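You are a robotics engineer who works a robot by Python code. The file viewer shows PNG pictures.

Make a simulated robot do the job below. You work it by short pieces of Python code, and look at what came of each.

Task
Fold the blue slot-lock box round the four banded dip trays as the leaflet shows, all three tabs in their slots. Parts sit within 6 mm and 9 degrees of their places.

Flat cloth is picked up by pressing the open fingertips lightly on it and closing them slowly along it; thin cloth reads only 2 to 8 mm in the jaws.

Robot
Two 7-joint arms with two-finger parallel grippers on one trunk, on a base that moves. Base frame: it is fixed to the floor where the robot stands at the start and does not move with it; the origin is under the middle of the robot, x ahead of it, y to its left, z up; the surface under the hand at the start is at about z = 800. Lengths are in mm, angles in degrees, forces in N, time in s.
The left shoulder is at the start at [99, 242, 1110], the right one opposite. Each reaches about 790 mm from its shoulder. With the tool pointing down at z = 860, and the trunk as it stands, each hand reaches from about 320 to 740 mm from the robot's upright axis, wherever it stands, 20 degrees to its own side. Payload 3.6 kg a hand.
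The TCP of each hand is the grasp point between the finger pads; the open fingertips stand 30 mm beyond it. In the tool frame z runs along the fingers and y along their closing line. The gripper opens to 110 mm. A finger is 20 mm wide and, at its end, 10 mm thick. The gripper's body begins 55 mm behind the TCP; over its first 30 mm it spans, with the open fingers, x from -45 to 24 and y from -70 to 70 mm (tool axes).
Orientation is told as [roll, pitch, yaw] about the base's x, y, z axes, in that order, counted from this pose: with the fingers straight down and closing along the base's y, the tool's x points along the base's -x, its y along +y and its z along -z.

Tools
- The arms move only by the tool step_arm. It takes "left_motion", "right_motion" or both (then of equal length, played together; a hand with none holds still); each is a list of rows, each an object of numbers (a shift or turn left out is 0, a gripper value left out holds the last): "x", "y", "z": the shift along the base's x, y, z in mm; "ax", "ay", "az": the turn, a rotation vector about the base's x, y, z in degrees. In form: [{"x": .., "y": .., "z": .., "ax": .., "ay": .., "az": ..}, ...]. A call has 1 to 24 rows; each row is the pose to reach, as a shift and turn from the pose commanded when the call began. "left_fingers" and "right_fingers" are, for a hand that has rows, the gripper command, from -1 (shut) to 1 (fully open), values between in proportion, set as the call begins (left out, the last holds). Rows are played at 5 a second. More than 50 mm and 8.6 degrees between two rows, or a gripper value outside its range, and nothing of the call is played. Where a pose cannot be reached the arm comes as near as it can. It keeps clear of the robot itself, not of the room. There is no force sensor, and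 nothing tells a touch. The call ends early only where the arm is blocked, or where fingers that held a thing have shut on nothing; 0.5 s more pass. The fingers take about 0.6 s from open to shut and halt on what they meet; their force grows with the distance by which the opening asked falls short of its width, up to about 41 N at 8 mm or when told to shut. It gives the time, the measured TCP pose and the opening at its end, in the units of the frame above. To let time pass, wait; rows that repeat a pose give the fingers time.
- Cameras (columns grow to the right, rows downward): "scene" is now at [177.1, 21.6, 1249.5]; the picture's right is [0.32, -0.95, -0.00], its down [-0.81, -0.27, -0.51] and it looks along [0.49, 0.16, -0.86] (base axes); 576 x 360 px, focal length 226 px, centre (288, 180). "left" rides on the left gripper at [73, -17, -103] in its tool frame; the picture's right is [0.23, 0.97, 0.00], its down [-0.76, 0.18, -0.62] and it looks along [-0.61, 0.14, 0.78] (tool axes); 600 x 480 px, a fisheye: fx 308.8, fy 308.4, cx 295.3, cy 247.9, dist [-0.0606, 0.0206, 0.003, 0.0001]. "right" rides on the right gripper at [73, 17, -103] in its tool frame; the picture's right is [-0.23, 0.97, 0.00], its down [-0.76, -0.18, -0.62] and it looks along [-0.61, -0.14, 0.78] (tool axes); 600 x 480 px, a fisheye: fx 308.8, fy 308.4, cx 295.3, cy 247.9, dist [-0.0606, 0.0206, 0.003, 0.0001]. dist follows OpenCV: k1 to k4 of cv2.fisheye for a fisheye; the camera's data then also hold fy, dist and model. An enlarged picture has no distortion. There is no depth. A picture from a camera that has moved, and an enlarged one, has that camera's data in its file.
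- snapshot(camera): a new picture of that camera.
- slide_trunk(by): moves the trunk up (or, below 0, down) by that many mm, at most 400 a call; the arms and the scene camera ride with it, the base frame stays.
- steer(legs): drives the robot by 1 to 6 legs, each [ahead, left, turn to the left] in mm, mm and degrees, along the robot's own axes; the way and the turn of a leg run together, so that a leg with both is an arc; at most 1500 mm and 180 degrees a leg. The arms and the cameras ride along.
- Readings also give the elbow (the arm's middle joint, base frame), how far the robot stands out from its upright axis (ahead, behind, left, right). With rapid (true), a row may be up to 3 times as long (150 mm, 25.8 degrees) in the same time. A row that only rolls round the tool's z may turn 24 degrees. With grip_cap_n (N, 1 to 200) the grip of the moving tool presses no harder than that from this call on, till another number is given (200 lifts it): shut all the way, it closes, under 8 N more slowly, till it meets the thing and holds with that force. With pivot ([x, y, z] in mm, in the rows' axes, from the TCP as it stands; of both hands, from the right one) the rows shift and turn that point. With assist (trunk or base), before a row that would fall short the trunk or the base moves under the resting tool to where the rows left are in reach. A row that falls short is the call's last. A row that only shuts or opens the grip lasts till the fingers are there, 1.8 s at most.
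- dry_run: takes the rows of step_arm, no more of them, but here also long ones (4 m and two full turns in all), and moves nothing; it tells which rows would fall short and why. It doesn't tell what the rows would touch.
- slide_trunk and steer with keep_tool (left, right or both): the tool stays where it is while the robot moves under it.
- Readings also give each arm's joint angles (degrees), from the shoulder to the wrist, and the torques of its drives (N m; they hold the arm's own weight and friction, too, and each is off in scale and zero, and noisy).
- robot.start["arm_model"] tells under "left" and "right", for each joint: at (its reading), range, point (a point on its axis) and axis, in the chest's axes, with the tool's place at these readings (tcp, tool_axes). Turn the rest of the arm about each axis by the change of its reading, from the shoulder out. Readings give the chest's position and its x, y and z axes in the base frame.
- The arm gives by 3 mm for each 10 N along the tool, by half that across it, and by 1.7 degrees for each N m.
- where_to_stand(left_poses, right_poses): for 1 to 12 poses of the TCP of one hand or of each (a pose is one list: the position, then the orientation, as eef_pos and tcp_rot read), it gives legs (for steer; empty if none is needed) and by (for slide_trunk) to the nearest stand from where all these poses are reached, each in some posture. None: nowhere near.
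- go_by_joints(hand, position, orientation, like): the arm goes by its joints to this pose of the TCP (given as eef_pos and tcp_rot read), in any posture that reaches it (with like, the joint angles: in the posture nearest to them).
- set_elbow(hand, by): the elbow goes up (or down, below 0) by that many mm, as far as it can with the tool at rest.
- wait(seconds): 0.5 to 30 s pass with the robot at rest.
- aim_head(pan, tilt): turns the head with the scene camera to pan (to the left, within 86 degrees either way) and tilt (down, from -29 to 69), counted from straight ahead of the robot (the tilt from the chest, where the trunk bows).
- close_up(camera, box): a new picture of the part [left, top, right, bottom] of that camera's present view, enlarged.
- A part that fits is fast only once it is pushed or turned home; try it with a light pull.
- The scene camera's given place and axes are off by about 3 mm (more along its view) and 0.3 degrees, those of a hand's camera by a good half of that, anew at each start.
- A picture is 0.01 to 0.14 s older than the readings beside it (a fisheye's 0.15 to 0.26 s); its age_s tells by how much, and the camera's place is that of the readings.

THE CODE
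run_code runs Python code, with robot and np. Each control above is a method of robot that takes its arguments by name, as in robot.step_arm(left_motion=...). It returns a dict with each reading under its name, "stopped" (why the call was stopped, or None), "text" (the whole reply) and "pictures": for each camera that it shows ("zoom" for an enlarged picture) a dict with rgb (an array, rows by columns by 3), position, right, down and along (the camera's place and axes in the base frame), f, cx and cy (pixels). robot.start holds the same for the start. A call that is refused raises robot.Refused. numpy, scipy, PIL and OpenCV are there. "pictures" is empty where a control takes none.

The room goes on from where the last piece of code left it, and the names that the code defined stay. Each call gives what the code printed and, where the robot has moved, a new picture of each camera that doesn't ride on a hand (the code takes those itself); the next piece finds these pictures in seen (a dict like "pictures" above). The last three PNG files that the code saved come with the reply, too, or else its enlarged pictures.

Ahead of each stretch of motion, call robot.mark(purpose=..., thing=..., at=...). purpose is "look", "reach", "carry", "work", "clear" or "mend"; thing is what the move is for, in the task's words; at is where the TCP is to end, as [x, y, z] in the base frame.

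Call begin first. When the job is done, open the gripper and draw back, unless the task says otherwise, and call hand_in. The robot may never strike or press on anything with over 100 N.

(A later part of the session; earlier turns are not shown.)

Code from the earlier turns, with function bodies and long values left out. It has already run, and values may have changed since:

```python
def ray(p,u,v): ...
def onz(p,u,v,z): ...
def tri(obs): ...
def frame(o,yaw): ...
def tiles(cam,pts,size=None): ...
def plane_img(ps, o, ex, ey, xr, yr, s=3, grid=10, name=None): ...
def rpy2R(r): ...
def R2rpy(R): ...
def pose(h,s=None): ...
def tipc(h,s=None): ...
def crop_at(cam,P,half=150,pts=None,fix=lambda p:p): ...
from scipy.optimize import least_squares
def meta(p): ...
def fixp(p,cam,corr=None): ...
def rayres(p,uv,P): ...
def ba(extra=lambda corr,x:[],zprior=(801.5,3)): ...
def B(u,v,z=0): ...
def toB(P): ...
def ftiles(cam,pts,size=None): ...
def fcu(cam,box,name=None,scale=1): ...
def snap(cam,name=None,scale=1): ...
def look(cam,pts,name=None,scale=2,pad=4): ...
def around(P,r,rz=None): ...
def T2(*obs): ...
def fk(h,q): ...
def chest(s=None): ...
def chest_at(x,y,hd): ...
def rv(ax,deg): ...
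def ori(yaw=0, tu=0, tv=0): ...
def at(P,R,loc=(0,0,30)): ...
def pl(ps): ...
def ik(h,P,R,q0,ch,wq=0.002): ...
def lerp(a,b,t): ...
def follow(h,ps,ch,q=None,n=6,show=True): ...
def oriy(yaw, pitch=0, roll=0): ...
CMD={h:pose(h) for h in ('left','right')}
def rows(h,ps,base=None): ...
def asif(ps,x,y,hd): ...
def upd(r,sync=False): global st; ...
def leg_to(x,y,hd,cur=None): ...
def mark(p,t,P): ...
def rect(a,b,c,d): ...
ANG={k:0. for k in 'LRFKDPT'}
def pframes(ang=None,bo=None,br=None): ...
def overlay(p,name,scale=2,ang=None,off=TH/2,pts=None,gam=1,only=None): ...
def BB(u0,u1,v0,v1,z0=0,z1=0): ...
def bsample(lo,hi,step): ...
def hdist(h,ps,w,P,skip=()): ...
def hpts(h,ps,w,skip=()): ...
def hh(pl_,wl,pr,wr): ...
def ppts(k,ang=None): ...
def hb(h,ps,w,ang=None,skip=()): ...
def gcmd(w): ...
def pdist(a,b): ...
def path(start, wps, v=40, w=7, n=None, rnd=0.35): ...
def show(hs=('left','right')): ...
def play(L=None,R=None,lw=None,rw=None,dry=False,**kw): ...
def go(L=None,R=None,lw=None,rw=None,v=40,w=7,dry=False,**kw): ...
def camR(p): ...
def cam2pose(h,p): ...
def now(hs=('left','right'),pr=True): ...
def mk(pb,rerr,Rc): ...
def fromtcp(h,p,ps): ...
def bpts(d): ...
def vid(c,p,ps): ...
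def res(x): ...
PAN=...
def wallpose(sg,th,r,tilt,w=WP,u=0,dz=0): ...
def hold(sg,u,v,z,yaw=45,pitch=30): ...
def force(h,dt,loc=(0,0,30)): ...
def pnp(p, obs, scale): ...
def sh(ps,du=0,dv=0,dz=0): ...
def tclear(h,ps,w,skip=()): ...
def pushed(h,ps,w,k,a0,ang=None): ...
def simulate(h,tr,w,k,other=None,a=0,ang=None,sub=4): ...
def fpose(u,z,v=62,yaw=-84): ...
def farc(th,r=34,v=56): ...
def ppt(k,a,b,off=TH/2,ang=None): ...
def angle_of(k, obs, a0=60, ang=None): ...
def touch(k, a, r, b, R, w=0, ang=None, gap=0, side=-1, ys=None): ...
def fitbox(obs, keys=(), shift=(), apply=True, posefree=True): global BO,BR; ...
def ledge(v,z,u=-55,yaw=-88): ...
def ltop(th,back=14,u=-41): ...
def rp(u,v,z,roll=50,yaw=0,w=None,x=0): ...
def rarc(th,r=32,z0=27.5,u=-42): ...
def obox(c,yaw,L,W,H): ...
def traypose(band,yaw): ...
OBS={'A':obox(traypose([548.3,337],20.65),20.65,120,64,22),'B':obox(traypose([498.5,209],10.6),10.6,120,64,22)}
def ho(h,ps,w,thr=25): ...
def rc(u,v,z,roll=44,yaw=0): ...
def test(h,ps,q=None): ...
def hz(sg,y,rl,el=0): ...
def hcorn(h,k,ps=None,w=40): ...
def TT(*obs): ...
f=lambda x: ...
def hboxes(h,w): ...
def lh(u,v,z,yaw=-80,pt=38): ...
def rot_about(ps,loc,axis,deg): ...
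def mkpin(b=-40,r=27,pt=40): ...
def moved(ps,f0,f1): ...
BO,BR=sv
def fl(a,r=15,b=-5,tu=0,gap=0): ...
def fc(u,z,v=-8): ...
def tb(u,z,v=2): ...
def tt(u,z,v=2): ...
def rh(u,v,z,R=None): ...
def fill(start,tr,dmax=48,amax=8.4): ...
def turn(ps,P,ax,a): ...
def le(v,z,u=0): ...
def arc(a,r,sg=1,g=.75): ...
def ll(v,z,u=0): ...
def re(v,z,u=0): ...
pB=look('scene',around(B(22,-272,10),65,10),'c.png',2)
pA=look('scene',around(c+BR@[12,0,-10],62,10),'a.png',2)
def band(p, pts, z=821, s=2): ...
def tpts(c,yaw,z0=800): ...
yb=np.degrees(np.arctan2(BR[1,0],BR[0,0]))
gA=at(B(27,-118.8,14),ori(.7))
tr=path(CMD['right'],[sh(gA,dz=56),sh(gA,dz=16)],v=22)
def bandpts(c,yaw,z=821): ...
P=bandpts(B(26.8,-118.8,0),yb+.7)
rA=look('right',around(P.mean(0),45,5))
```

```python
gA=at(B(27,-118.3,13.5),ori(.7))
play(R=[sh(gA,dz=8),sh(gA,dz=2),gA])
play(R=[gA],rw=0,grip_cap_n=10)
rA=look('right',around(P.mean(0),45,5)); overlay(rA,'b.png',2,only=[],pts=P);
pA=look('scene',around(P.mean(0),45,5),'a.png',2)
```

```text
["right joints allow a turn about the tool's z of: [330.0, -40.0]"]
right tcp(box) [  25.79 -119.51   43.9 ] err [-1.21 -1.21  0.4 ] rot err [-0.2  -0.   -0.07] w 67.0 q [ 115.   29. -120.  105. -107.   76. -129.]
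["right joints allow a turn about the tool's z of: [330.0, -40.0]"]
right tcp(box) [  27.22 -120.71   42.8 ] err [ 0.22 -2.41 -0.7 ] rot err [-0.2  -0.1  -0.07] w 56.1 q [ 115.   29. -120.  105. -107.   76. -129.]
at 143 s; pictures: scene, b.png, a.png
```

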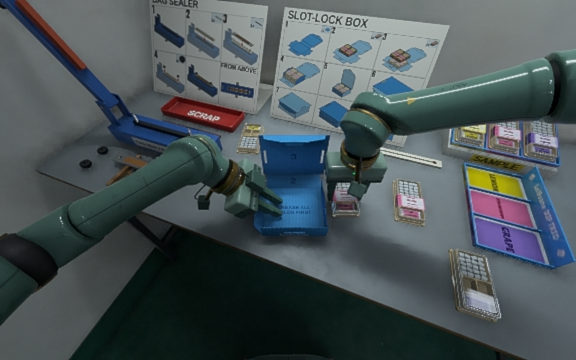

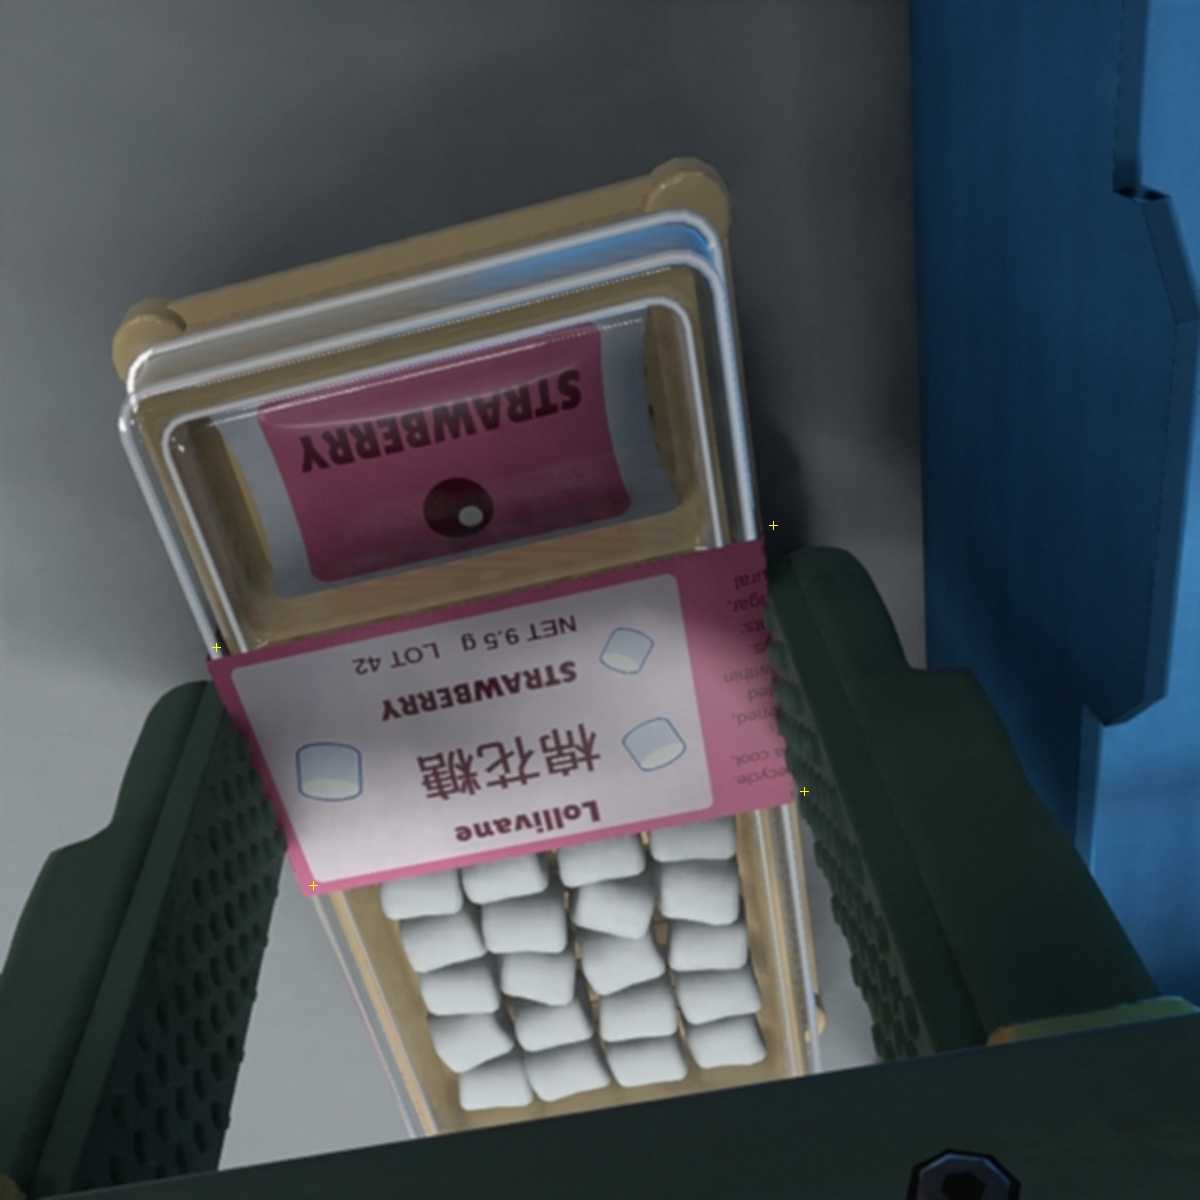

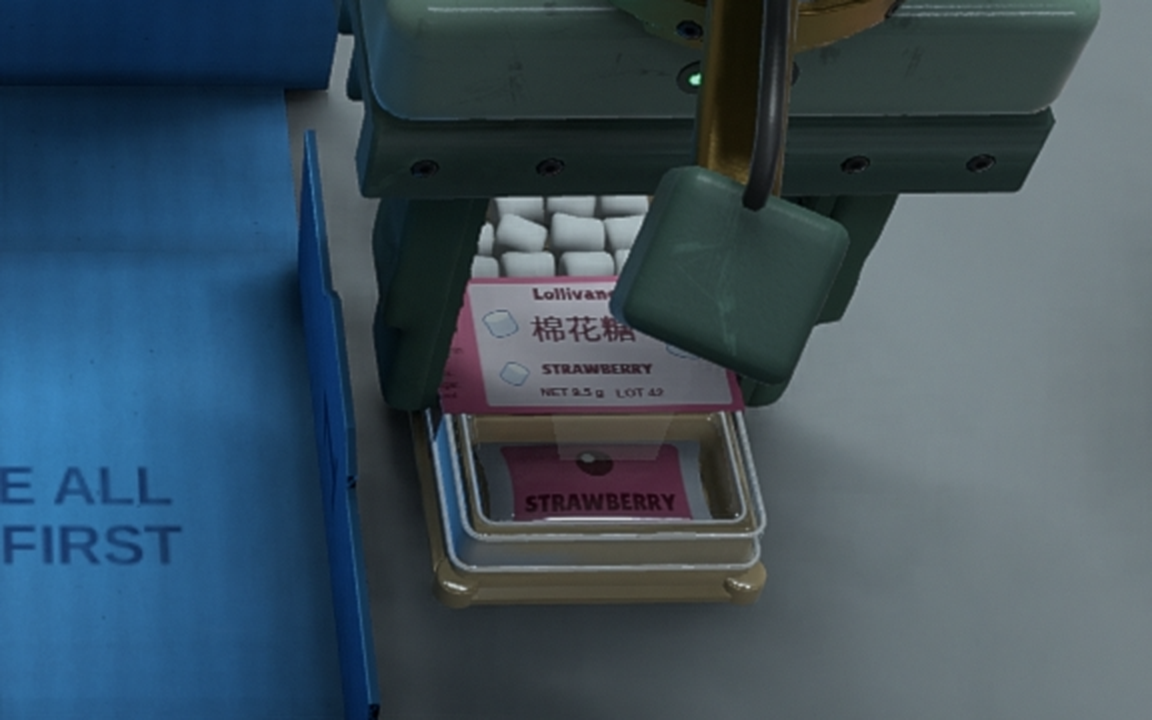

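```python
def inhand(p,pts,zt=22.5,s=2,h='right'):
    P0,R_=cam2pose(h,p); o=(p['position']-P0)@R_; out=[]
    for u,v in pts:
        d=ray(p,u/s,v/s)@R_; out.append(o+d*(zt-o[2])/d[2])
    return np.array(out)
Q=inhand(rA,[(765,540),(208,659),(307,895),(795,802)]); print(Q,Q.mean(0))
print('foot near',inhand(rA,[(410,240)],43.5),'ball far',inhand(rA,[(826,1018)],40),'lid near',inhand(rA,[(400,320)],23),'balls',inhand(rA,[(689,160),(147,300),(731,205),(112,345)],42))
def tp(u,v,z,yaw=0): return at(B(u,v,z),ori(yaw))
def carried(ps,dz=13.5): return np.vstack([bsample([-55.5,-29,0],[55.5,29,21],4),bsample([-59.5,-32,0],[59.5,32,4],4)])@np.diag([-1,1,-1])@ps[1].T+ps[0]+ps[1]@[-12.5,0,30+dz]
from scipy.spatial import cKDTree
def tcl(ps,dz=13.5):
    T_=cKDTree(carried(ps,dz)); return {k:round(float(d),1) for k in PAN for d in [T_.query(ppts(k))[0].min()] if d<15}
tr=path(gA,[sh(gA,dz=72),tp(-12.5,-20,86),tp(-12.5,-21,42),tp(-12.5,-31,26)],v=28)
for a in tr: print(toB(a[0]+a[1][:,2]*30).round(),hb('right',a,57),tcl(a),hh(pose('left'),22,a,57),hdist('left',pose('left'),22,carried(a)))
```

```text
[[ 15.5   29.39  22.5 ]
 [ 15.81 -28.74  22.5 ]
 [-16.36 -28.6   22.5 ]
 [-16.33  29.32  22.5 ]] [-0.35  0.34 22.5 ]
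foot near [[45.52  0.38 43.5 ]] ball far [[-68.16  31.98  40.  ]] lid near [[43.32 -0.04 23.  ]] balls [[ 46.42  28.5   42.  ]
 [ 46.56 -27.03  42.  ]
 [ 41.62  31.94  42.  ]
 [ 43.3  -32.28  42.  ]]
[  27. -118.   25.] {'R': (10.2, 'F+')} {'D': 12.9} ((105.6, 'f+'), 'f+') (111.4, 'f+')
[  27. -118.   49.] {'R': (14.3, 'f+')} {'D': 13.9} ((110.7, 'f+'), 'f+') (113.5, 'f+')
[  26. -116.   72.] {} {'D': 14.9} ((118.4, 'f+'), 'f+') (118.3, 'f+')
[ 19. -99.  85.] {} {} ((111.6, 'f+'), 'f+') (108.9, 'f+')
[ 11. -77.  86.] {} {} ((91.3, 'box'), 'F+') (91.4, 'f+')
[  2. -55.  86.] {} {} ((69.4, 'box'), 'F+') (74.8, 'f+')
[ -7. -33.  86.] {} {} ((47.4, 'box'), 'F+') (58.3, 'F+')
[-12. -20.  71.] {} {'R': 12.9, 'F': 14.3} ((34.1, 'box'), 'F+') (38.6, 'F-')
[-13. -21.  47.] {'R': (5.7, 'f-')} {'R': 13.5, 'F': 6.7} ((27.4, 'f-'), 'f+') (23.5, 'f-')
[-13. -27.  33.] {'R': (-0.6, 'F-')} {'R': 8.7, 'F': 5.5} ((22.4, 'f-'), 'f+') (20.4, 'f-')
[-13. -31.  26.] {'R': (-5.6, 'F-')} {'base': 11.8, 'R': 5.1, 'F': 5.0, 'K': 12.4} ((21.3, 'f-'), 'f+') (23.9, 'f-')
at 143 s; pictures: none, as the robot has not moved
```

```python
tr=path(gA,[sh(gA,dz=72,du=-3),tp(-11.5,-20,86),tp(-11.5,-21,44),tp(-11.5,-33,25)],v=26)
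mark('carry','first banded dip tray',tp(-11.5,-35,15)[0])
play(R=tr)
p2=look('scene',BB(-70,70,-100,30,0,45),'a.png',2); rA=look('right',BB(-70,10,-90,20,0,45),'b.png',2); snap('right','c.png',2);
```

```text
["right joints allow a turn about the tool's z of: [320.0, -50.0]"]
right tcp(box) [-13.08 -32.62  56.  ] err [-1.58  0.38  1.  ] rot err [-0.2  -0.3   0.13] w 56.1 q [ 115.   16. -116.  107. -106.   77. -115.]
at 145 s; pictures: scene, a.png, b.png, c.png
```

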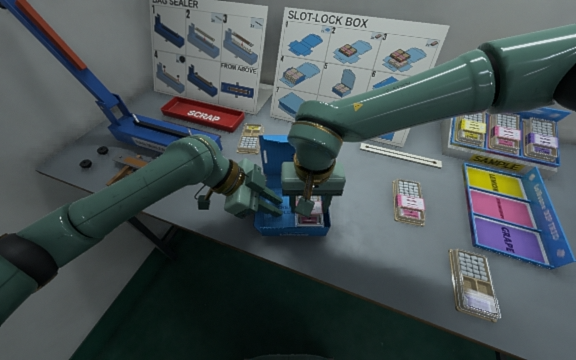

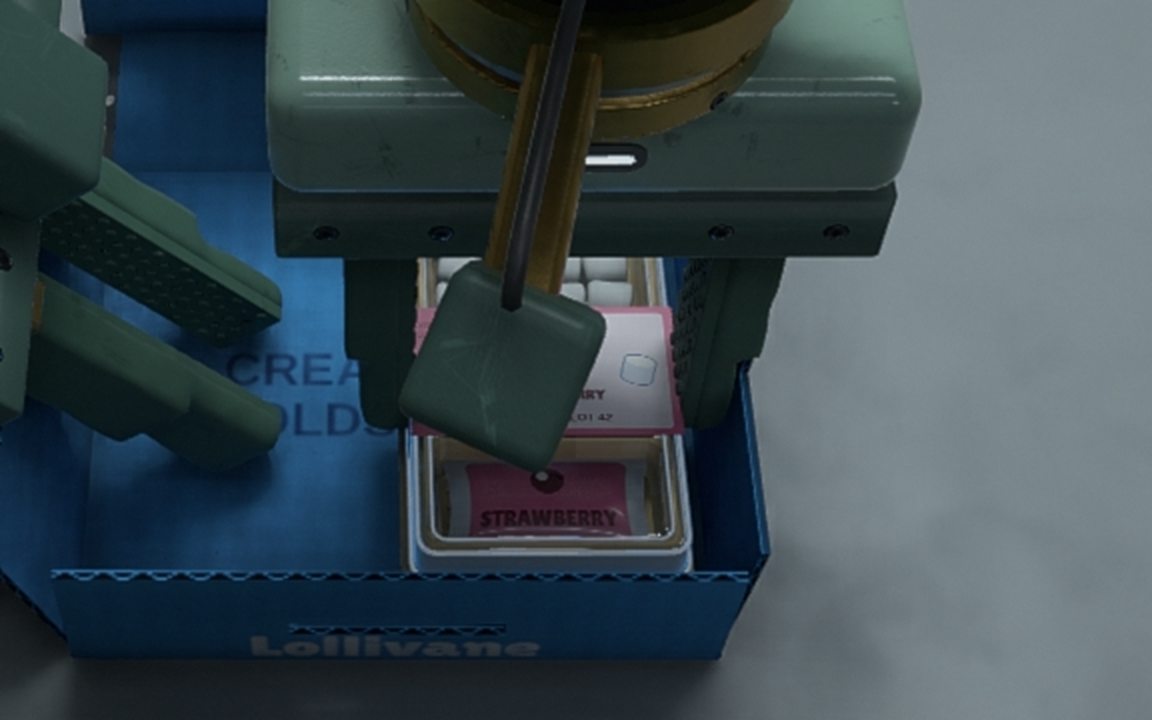

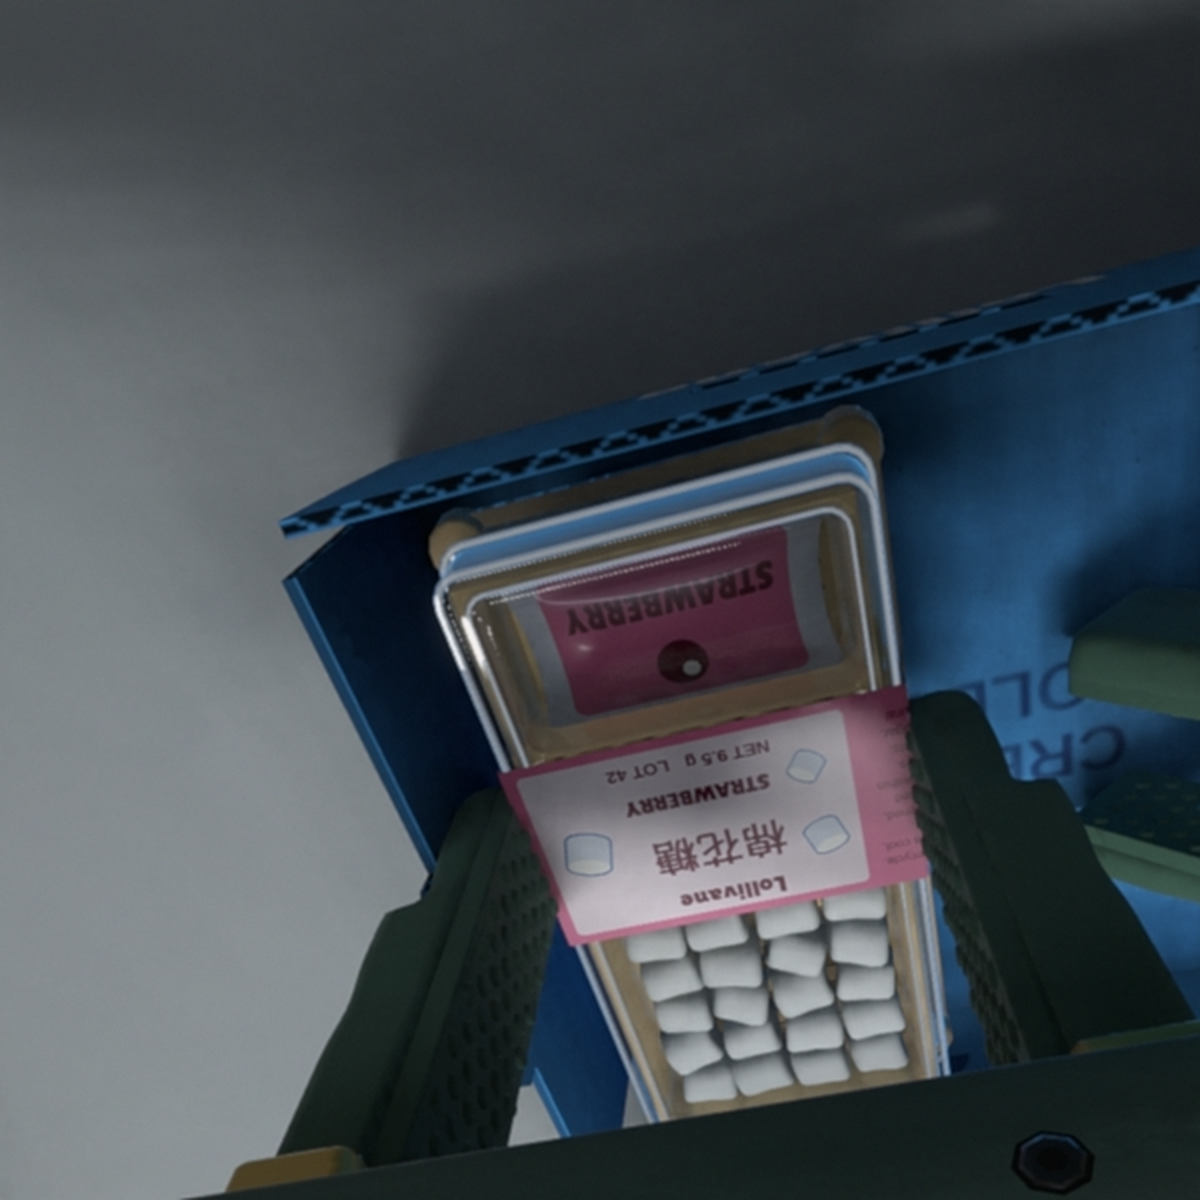

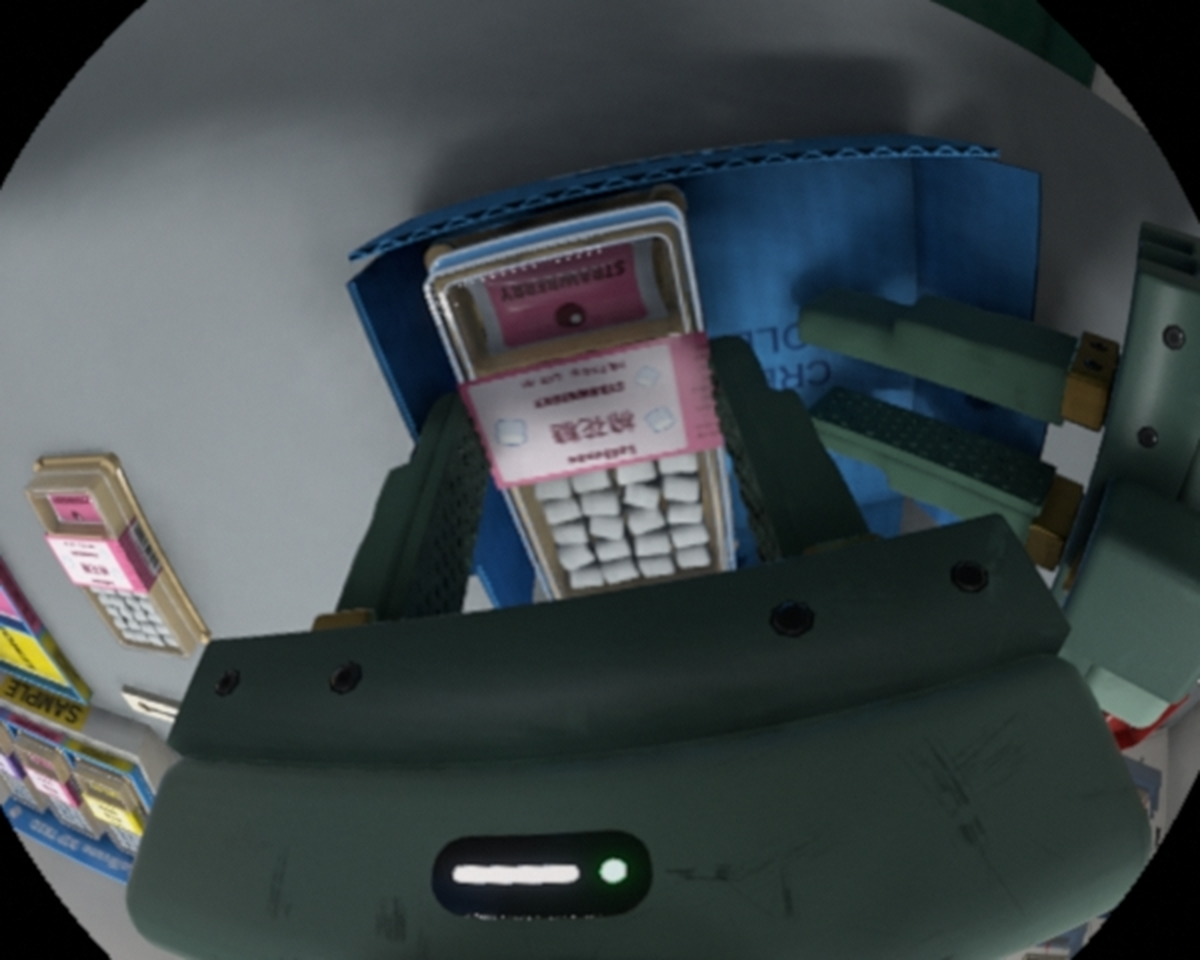

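```python
def handfix(obs,keys=(),h='right',apply=False):
    x0=np.r_[np.zeros(3),[ANG[k] for k in keys]]
    def f(x):
        F=pframes(dict(zip(keys,x[3:]))); return np.r_[np.concatenate([rayres(p,np.array(q)/s,F[k][0]+F[k][1]@pt-x[:3])/.3 for p,s,k,pt,q in obs]),x[:3]/1.5]
    s=least_squares(f,x0); x=s.x; P0,R_=cam2pose(h,obs[0][0])
    print('tcp(box)',toB(P0+x[:3]),'vs cmd',(P0+x[:3]-CMD[h][0])@BR,dict(zip(keys,x[3:].round(1).tolist())),'res',np.linalg.norm(s.fun[:-3].reshape(-1,3),axis=1)*.3)
    if apply: ANG.update(zip(keys,x[3:]))
    return x[:3]
pR=snap('right')
handfix([(rA,2,'F',(44.6,69.15,0),(281,528)),(rA,2,'F',(0,69.15,-.75),(395,463)),(pR,2,'F',(44.6,-69.15,0),(998,153)),(rA,2,'R',(44.2,-61.8,0),(289,579)),(rA,2,'R',(44.2,61.8,0),(575,1150))][:4],keys=('R',))
fitbox([(p2,2,'F',(44.6,-69.15,0),(52,574)),(p2,2,'F',(44.6,69.15,0),(748,576)),(p2,2,'F',(0,-69.15,-.75),(72,656)),(p2,2,'F',(0,69.15,-.75),(718,658)),(p2,2,'D',(0,79.1,.75),(85,34)),(p2,2,'R',(44.2,-61.8,0),(767,554))],keys=('R','F'),apply=False)
print([toB(onz(p2,u/2,v/2,832.5)) for u,v in ((411,435),(685,434),(672,308),(416,308))])
```

```text
tcp(box) [-12.98 -30.52  58.88] vs cmd [-1.48  2.48  3.88] {'R': 87.2} res [0.09 0.21 0.24 0.01]
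shift [ 0.08 -0.01  0.  ] yaw 24.69 {'R': 84.4, 'F': 85.3} cam [] res mm [0.37 0.1  0.14 0.11 0.28 0.16]
[array([-28.14,  -3.21,  32.5 ]), array([-27.77, -61.52,  32.5 ]), array([  4.03, -61.51,  32.5 ]), array([ 3.92, -4.83, 32.5 ])]
at 145 s; pictures: none, as the robot has not moved
```

```python
dA=tp(-10.8,-35.7,15)
play(R=[tp(-11,-35,20),tp(-10.8,-35.7,16.5),dA])
mark('clear','first banded dip tray',sh(dA,dz=45)[0])
play(R=[dA,sh(dA,dv=.5,dz=3),sh(dA,dv=1,dz=12),sh(dA,dv=2,dz=28),sh(dA,dv=2,dz=45)],rw=60)
p2=look('scene',BB(-70,70,-100,30,0,45),'a.png',2); snap('right','c.png',2); pB=look('scene',around(B(22,-272,10),65,10),'b.png',2)
```

```text
["right joints allow a turn about the tool's z of: [320.0, -60.0]"]
right tcp(box) [-12.71 -36.1   45.5 ] err [-1.91 -0.4   0.5 ] rot err [-0.2  -0.2   0.23] w 56.1 q [ 114.   17. -117.  106. -107.   76. -115.]
["right joints allow a turn about the tool's z of: [320.0, -50.0]"]
right tcp(box) [-12.11 -33.85  88.9 ] err [-1.31 -0.15 -1.1 ] rot err [-0.1  -0.2   0.23] w 59.9 q [ 119.   18. -114.  108. -103.   80. -118.]
at 148 s; pictures: scene, a.png, c.png, b.png
```

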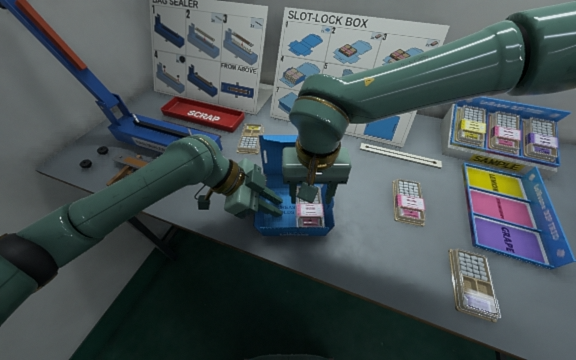

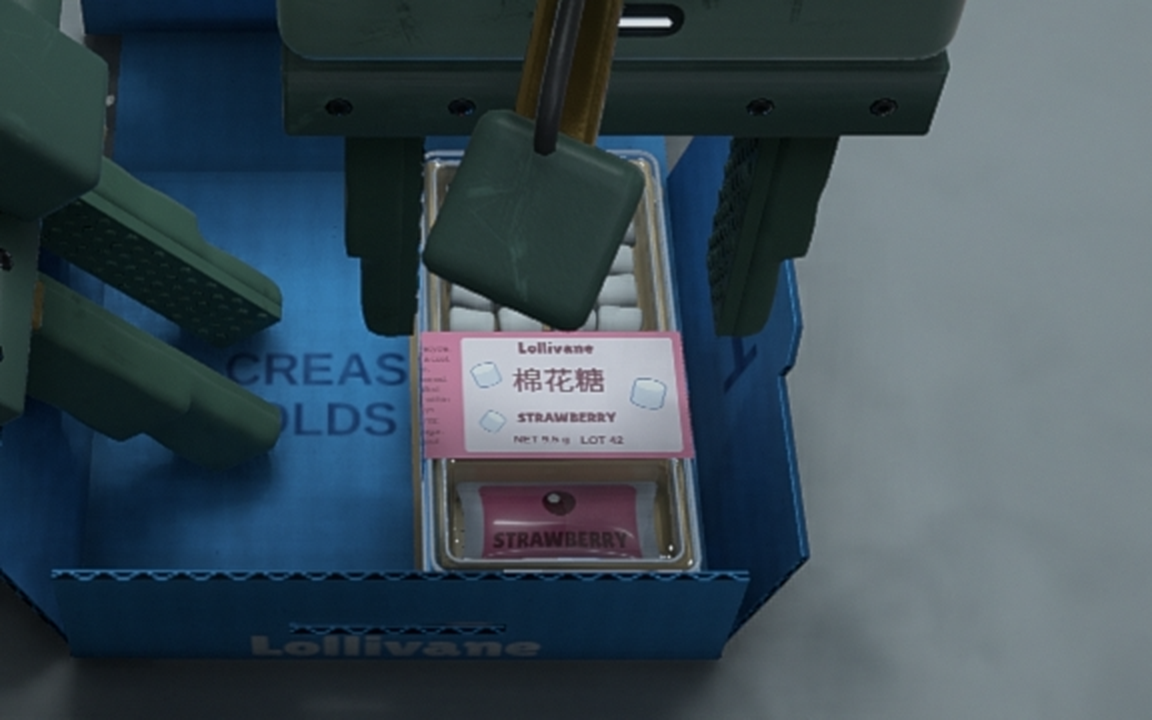

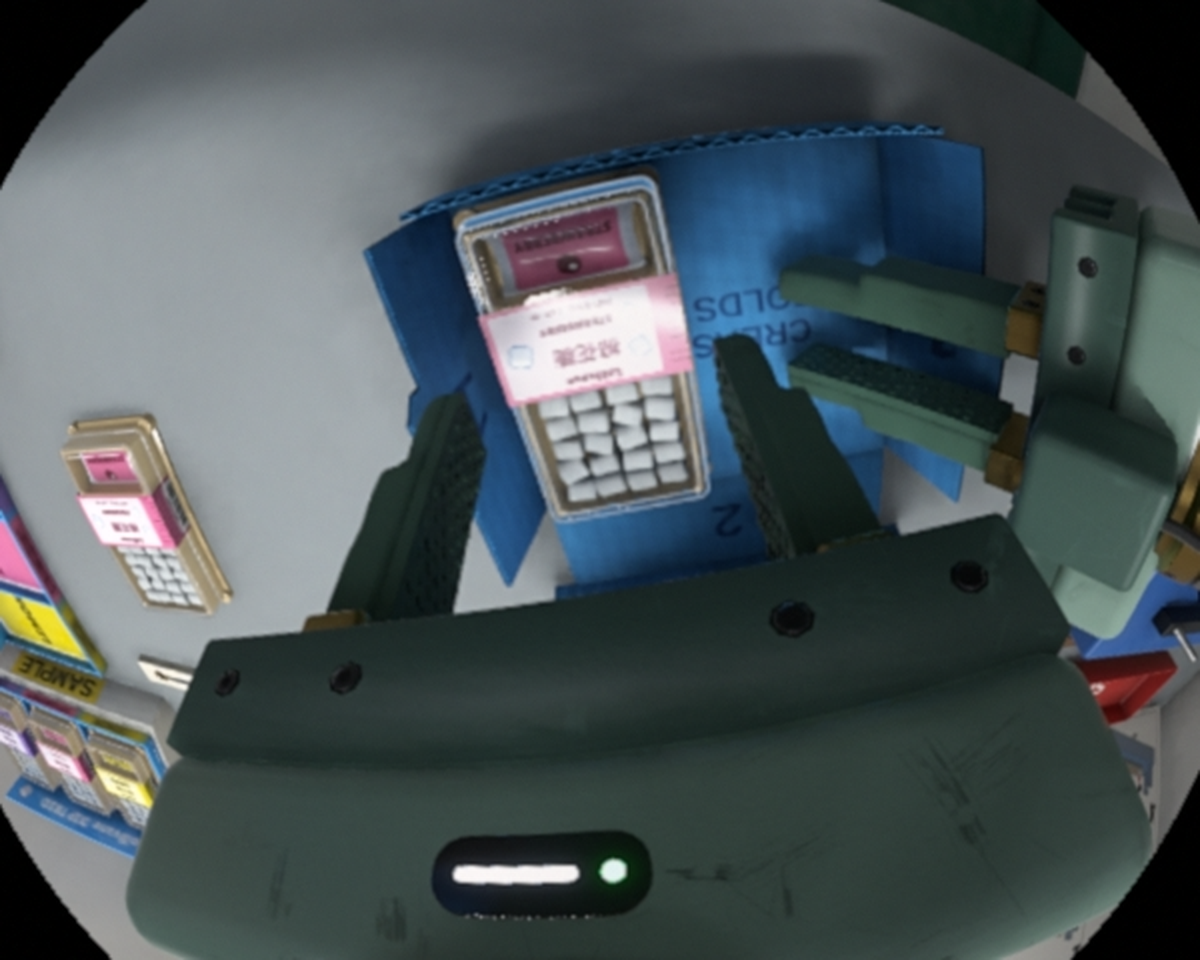

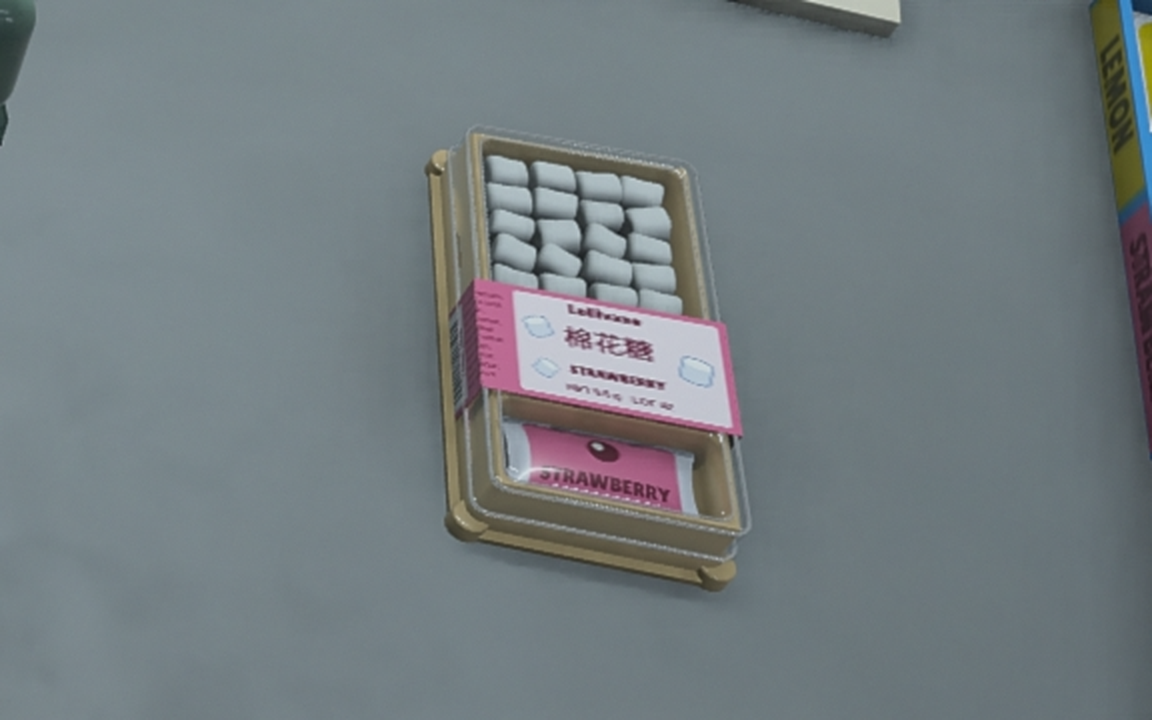

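```python
bA,yA=band(p2,[(422,459),(694,458),(680,332),(420,332)],822.5)
fitbox([(p2,2,'F',(44.6,-69.15,0),(52,574)),(p2,2,'F',(44.6,69.15,0),(748,576)),(p2,2,'F',(0,-69.15,-.75),(72,656)),(p2,2,'F',(0,69.15,-.75),(718,658)),(p2,2,'D',(0,79.1,.75),(85,34)),(p2,2,'R',(44.2,-61.8,0),(806,556))],keys=('R','F'))
bB,yB=band(pB,[(481,386),(743,434),(726,322),(474,279)])
yb=np.degrees(np.arctan2(BR[1,0],BR[0,0]))
OBS['A']=tpts(traypose(bA,yA),yA,801.5); OBS['B']=tpts(traypose(bB,yB),yB)
gB=at([bB[0],bB[1],814.5],ori(yB-yb))
wR=[sh(CMD['right'],dv=-10,dz=18),sh(gB,dz=62,dv=15),sh(gB,dz=16)]
wL=[ll(36,30),ll(45,75),ll(150,190,-20)]
n=max(len(path(CMD['right'],wR,v=36)),len(path(CMD['left'],wL,v=30)))
trR=path(CMD['right'],wR,n=n); trL=path(CMD['left'],wL,n=n)
for a,b in zip(trL,trR): print(toB(a[0]+a[1][:,2]*30).round(),hb('left',a,22),ho('left',a,22),'|',toB(b[0]+b[1][:,2]*30).round(),hb('right',b,72),ho('right',b,72),hh(a,22,b,72)[0])
play(L=trL,R=trR,dry=True)
```

```text
band [380.22 412.5  822.5 ] box [-12.18 -35.25  22.5 ] yaw 25.01 24.79 size 58.6 32.2
shift [ 0.05 -0.05  0.  ] yaw 24.71 {'R': 73.8, 'F': 85.2} cam [] res mm [0.35 0.11 0.19 0.15 0.22 0.05]
band [498.49 209.89 821.  ] box [  10.54 -268.7    21.  ] yaw 12.15 11.31 size 58.4 31.9
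[-0. 30. 15.] {'base': (8.1, 'f+'), 'L': (9.5, 'F+')} {} | [-11. -42.  74.] {} {} (43.8, 'box')
[ 0. 30. 43.] {} {} | [ -8. -73.  78.] {} {} (56.2, 'f-')
[-0. 35. 70.] {} {} | [  -5. -105.   78.] {} {} (85.1, 'f-')
[-2. 49. 94.] {} {} | [  -1. -137.   77.] {} {} (128.0, 'f-')
[ -6.  68. 114.] {} {} | [   2. -169.   77.] {} {} (174.7, 'f-')
[ -9.  86. 135.] {} {} | [   5. -201.   77.] {} {} (221.3, 'f-')
[-13. 105. 155.] {} {} | [   8. -233.   77.] {} {} (270.0, 'f+')
[-16. 124. 176.] {} {} | [  11. -259.   61.] {} {} (312.9, 'f+')
[-19. 136. 189.] {} {} | [  11. -265.   41.] {} {'B': (20.1, 'f-')} (332.8, 'f+')
[-20. 142. 196.] {} {} | [  11. -269.   30.] {} {'B': (11.8, 'f+')} (343.9, 'f+')
10 rows; every row is in reach
at 148 s; pictures: scene
```

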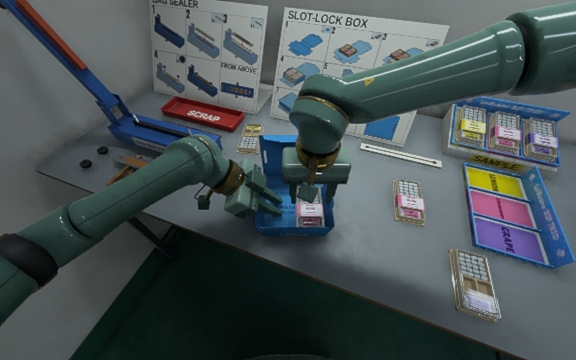

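```python
wR=[sh(CMD['right'],dv=-10,dz=18),sh(gB,dz=62,dv=12),sh(gB,dz=22),gB]
wL=[ll(38,30),ll(45,75),ll(150,190,-20)]
n=12
trR=path(CMD['right'],wR,n=n); trL=path(CMD['left'],wL,n=n)
mark('reach','second banded dip tray',gB[0])
play(L=trL,R=trR,rw=72)
P=bandpts(bB,yB)
rA=look('right',around(P.mean(0),45,5)); overlay(rA,'b.png',2,only=[],pts=P);
p2=look('scene',BB(-70,115,-100,100,0,45),'a.png',2)
```

```text
["left joints allow a turn about the tool's z of: [220.0, -190.0]", "right joints allow a turn about the tool's z of: [340.0, -40.0]"]
left tcp(box) [-19.14 162.4  218.2 ] err [ 0.92  0.8  -0.71] rot err [-0.1  -0.08  0.16] w 21.7 q [ 79.  55. -49. 120. 136. -95.   1.]
right tcp(box) [   9.43 -270.17   44.5 ] err [-1.1  -1.46  0.  ] rot err [ 0.02  0.1  -0.18] w 72.3 q [ 120.   55. -126.  114. -111.   78. -133.]
at 151 s; pictures: scene, b.png, a.png
```

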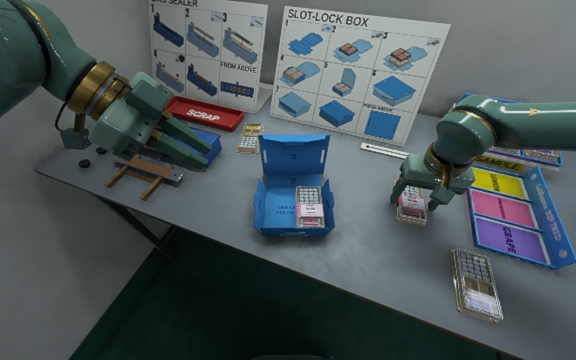

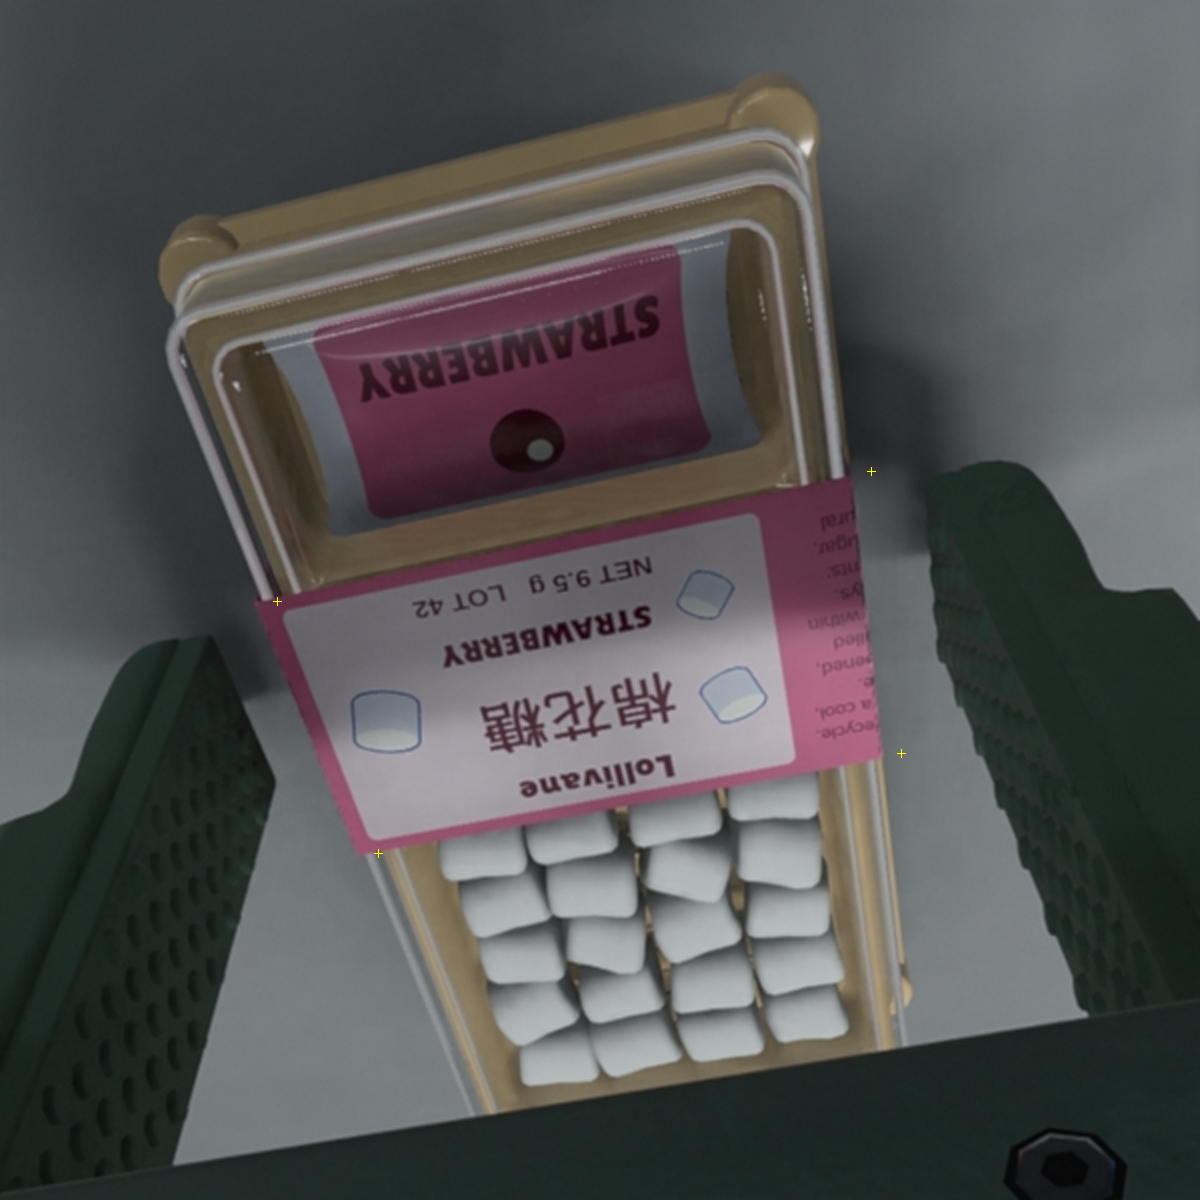

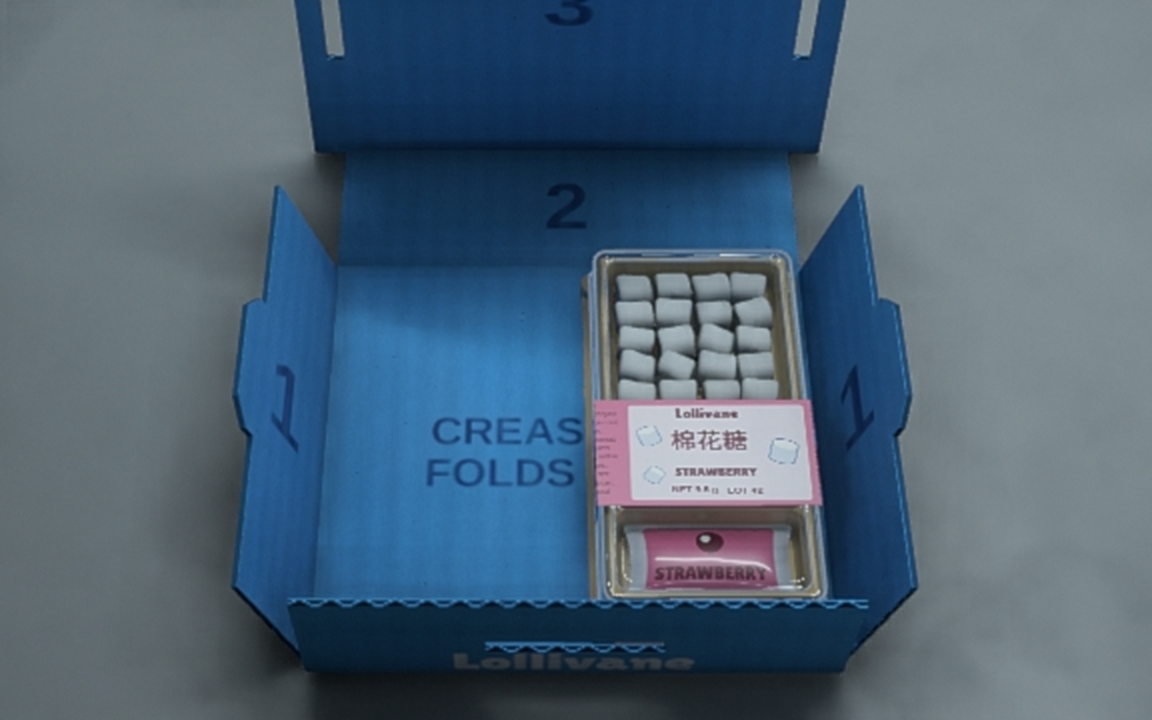

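```python
fitbox([(p2,2,'F',(44.6,-69.15,0),(288,602)),(p2,2,'F',(44.6,69.15,0),(868,604)),(p2,2,'F',(0,-69.15,-.75),(304,670)),(p2,2,'F',(0,69.15,-.75),(843,672)),(p2,2,'D',(0,79.1,.75),(314,153)),(p2,2,'D',(0,-79.1,.75),(820,153)),(p2,2,'R',(44.2,-61.8,0),(916,587)),(p2,2,'R',(44.2,61.8,0),(861,186)),(p2,2,'L',(44.2,61.8,0),(234,586)),(p2,2,'L',(44.2,-61.8,0),(277,186))],keys=('R','L','F'))
bA,yA=band(p2,[(597,506),(822,505),(811,400),(594,401)],822.5)
play(R=[gB],rw=0,grip_cap_n=10)
tr=path(gB,[sh(gB,dz=74,dv=30),tp(-10.5,-60,90),tp(-10.5,34.3,84),tp(-10.5,34.3,28)],v=36)
for a in tr: print(toB(a[0]+a[1][:,2]*30).round(),hb('right',a,57),tcl(a,14.5),hh(pose('left'),22,a,57)[0],ho('right',a,57,8).get('A'))
play(R=tr,dry=True)
```

```text
shift [-0.08  0.08  0.  ] yaw 24.79 {'R': 73.7, 'L': 72.3, 'F': 85.2} cam [] res mm [0.34 0.11 0.33 0.25 0.39 0.33 0.04 0.13 0.1  0.06]
band [380.23 412.41 822.5 ] box [-12.19 -35.35  22.5 ] yaw 25.19 24.93 size 58.6 32.1
["right joints allow a turn about the tool's z of: [340.0, -40.0]"]
right tcp(box) [   9.37 -270.25   44.9 ] err [-0.88 -1.45  0.4 ] rot err [ 0.04  0.19 -0.18] w 56.2 q [ 120.   55. -126.  114. -111.   78. -134.]
[  10. -263.   29.] {} {} (338.9, 'f+') None
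[  10. -251.   59.] {} {} (324.7, 'f+') None
[   9. -232.   83.] {} {} (305.9, 'f+') None
[   6. -201.   89.] {} {} (275.6, 'f+') None
[   2. -170.   89.] {} {} (244.7, 'f+') None
[  -1. -138.   89.] {} {} (213.9, 'f-') None
[  -5. -107.   90.] {} {} (182.9, 'f-') None
[ -8. -75.  90.] {} {} (152.1, 'f-') None
[-10. -44.  89.] {} {} (120.8, 'f-') None
[-10. -12.  87.] {} {} (89.1, 'f-') None
[-10.  20.  84.] {} {} (57.6, 'f-') None
[-11.  34.  60.] {'L': (14.7, 'f+')} {'F': 9.6} (44.1, 'f-') None
[-11.  34.  39.] {'L': (8.0, 'f+')} {'L': 9.8, 'F': 7.8} (53.0, 'f-') None
[-11.  34.  28.] {'L': (4.8, 'f+')} {'base': 12.8, 'L': 6.7, 'F': 6.9, 'K': 12.9} (56.3, 'f-') (5.9, 'f-')
14 rows; every row is in reach
at 153 s; pictures: scene
```

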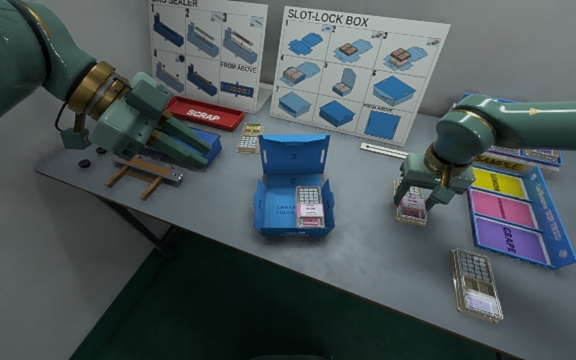

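```python
tr=path(gB,[sh(gB,dz=74,dv=30),tp(-10.5,-60,90),tp(-10.5,34.3,82),tp(-10.5,34.3,36)],v=36)+[tp(-10.5,34.3,30),tp(-10.5,34.3,27)]
mark('carry','second banded dip tray',tp(-10.5,34.3,16)[0])
play(R=tr)
p2=look('scene',BB(-70,70,-90,90,0,45),'a.png',2); rA=look('right',BB(-70,10,-30,90,0,45),'b.png',2)
```

```text
["right joints allow a turn about the tool's z of: [320.0, -50.0]"]
right tcp(box) [-11.55  34.06  57.6 ] err [-1.05 -0.24  0.6 ] rot err [ 0.   -0.1   0.11] w 56.2 q [ 112.    6. -112.   97. -106.   82. -115.]
at 156 s; pictures: scene, a.png, b.png
```

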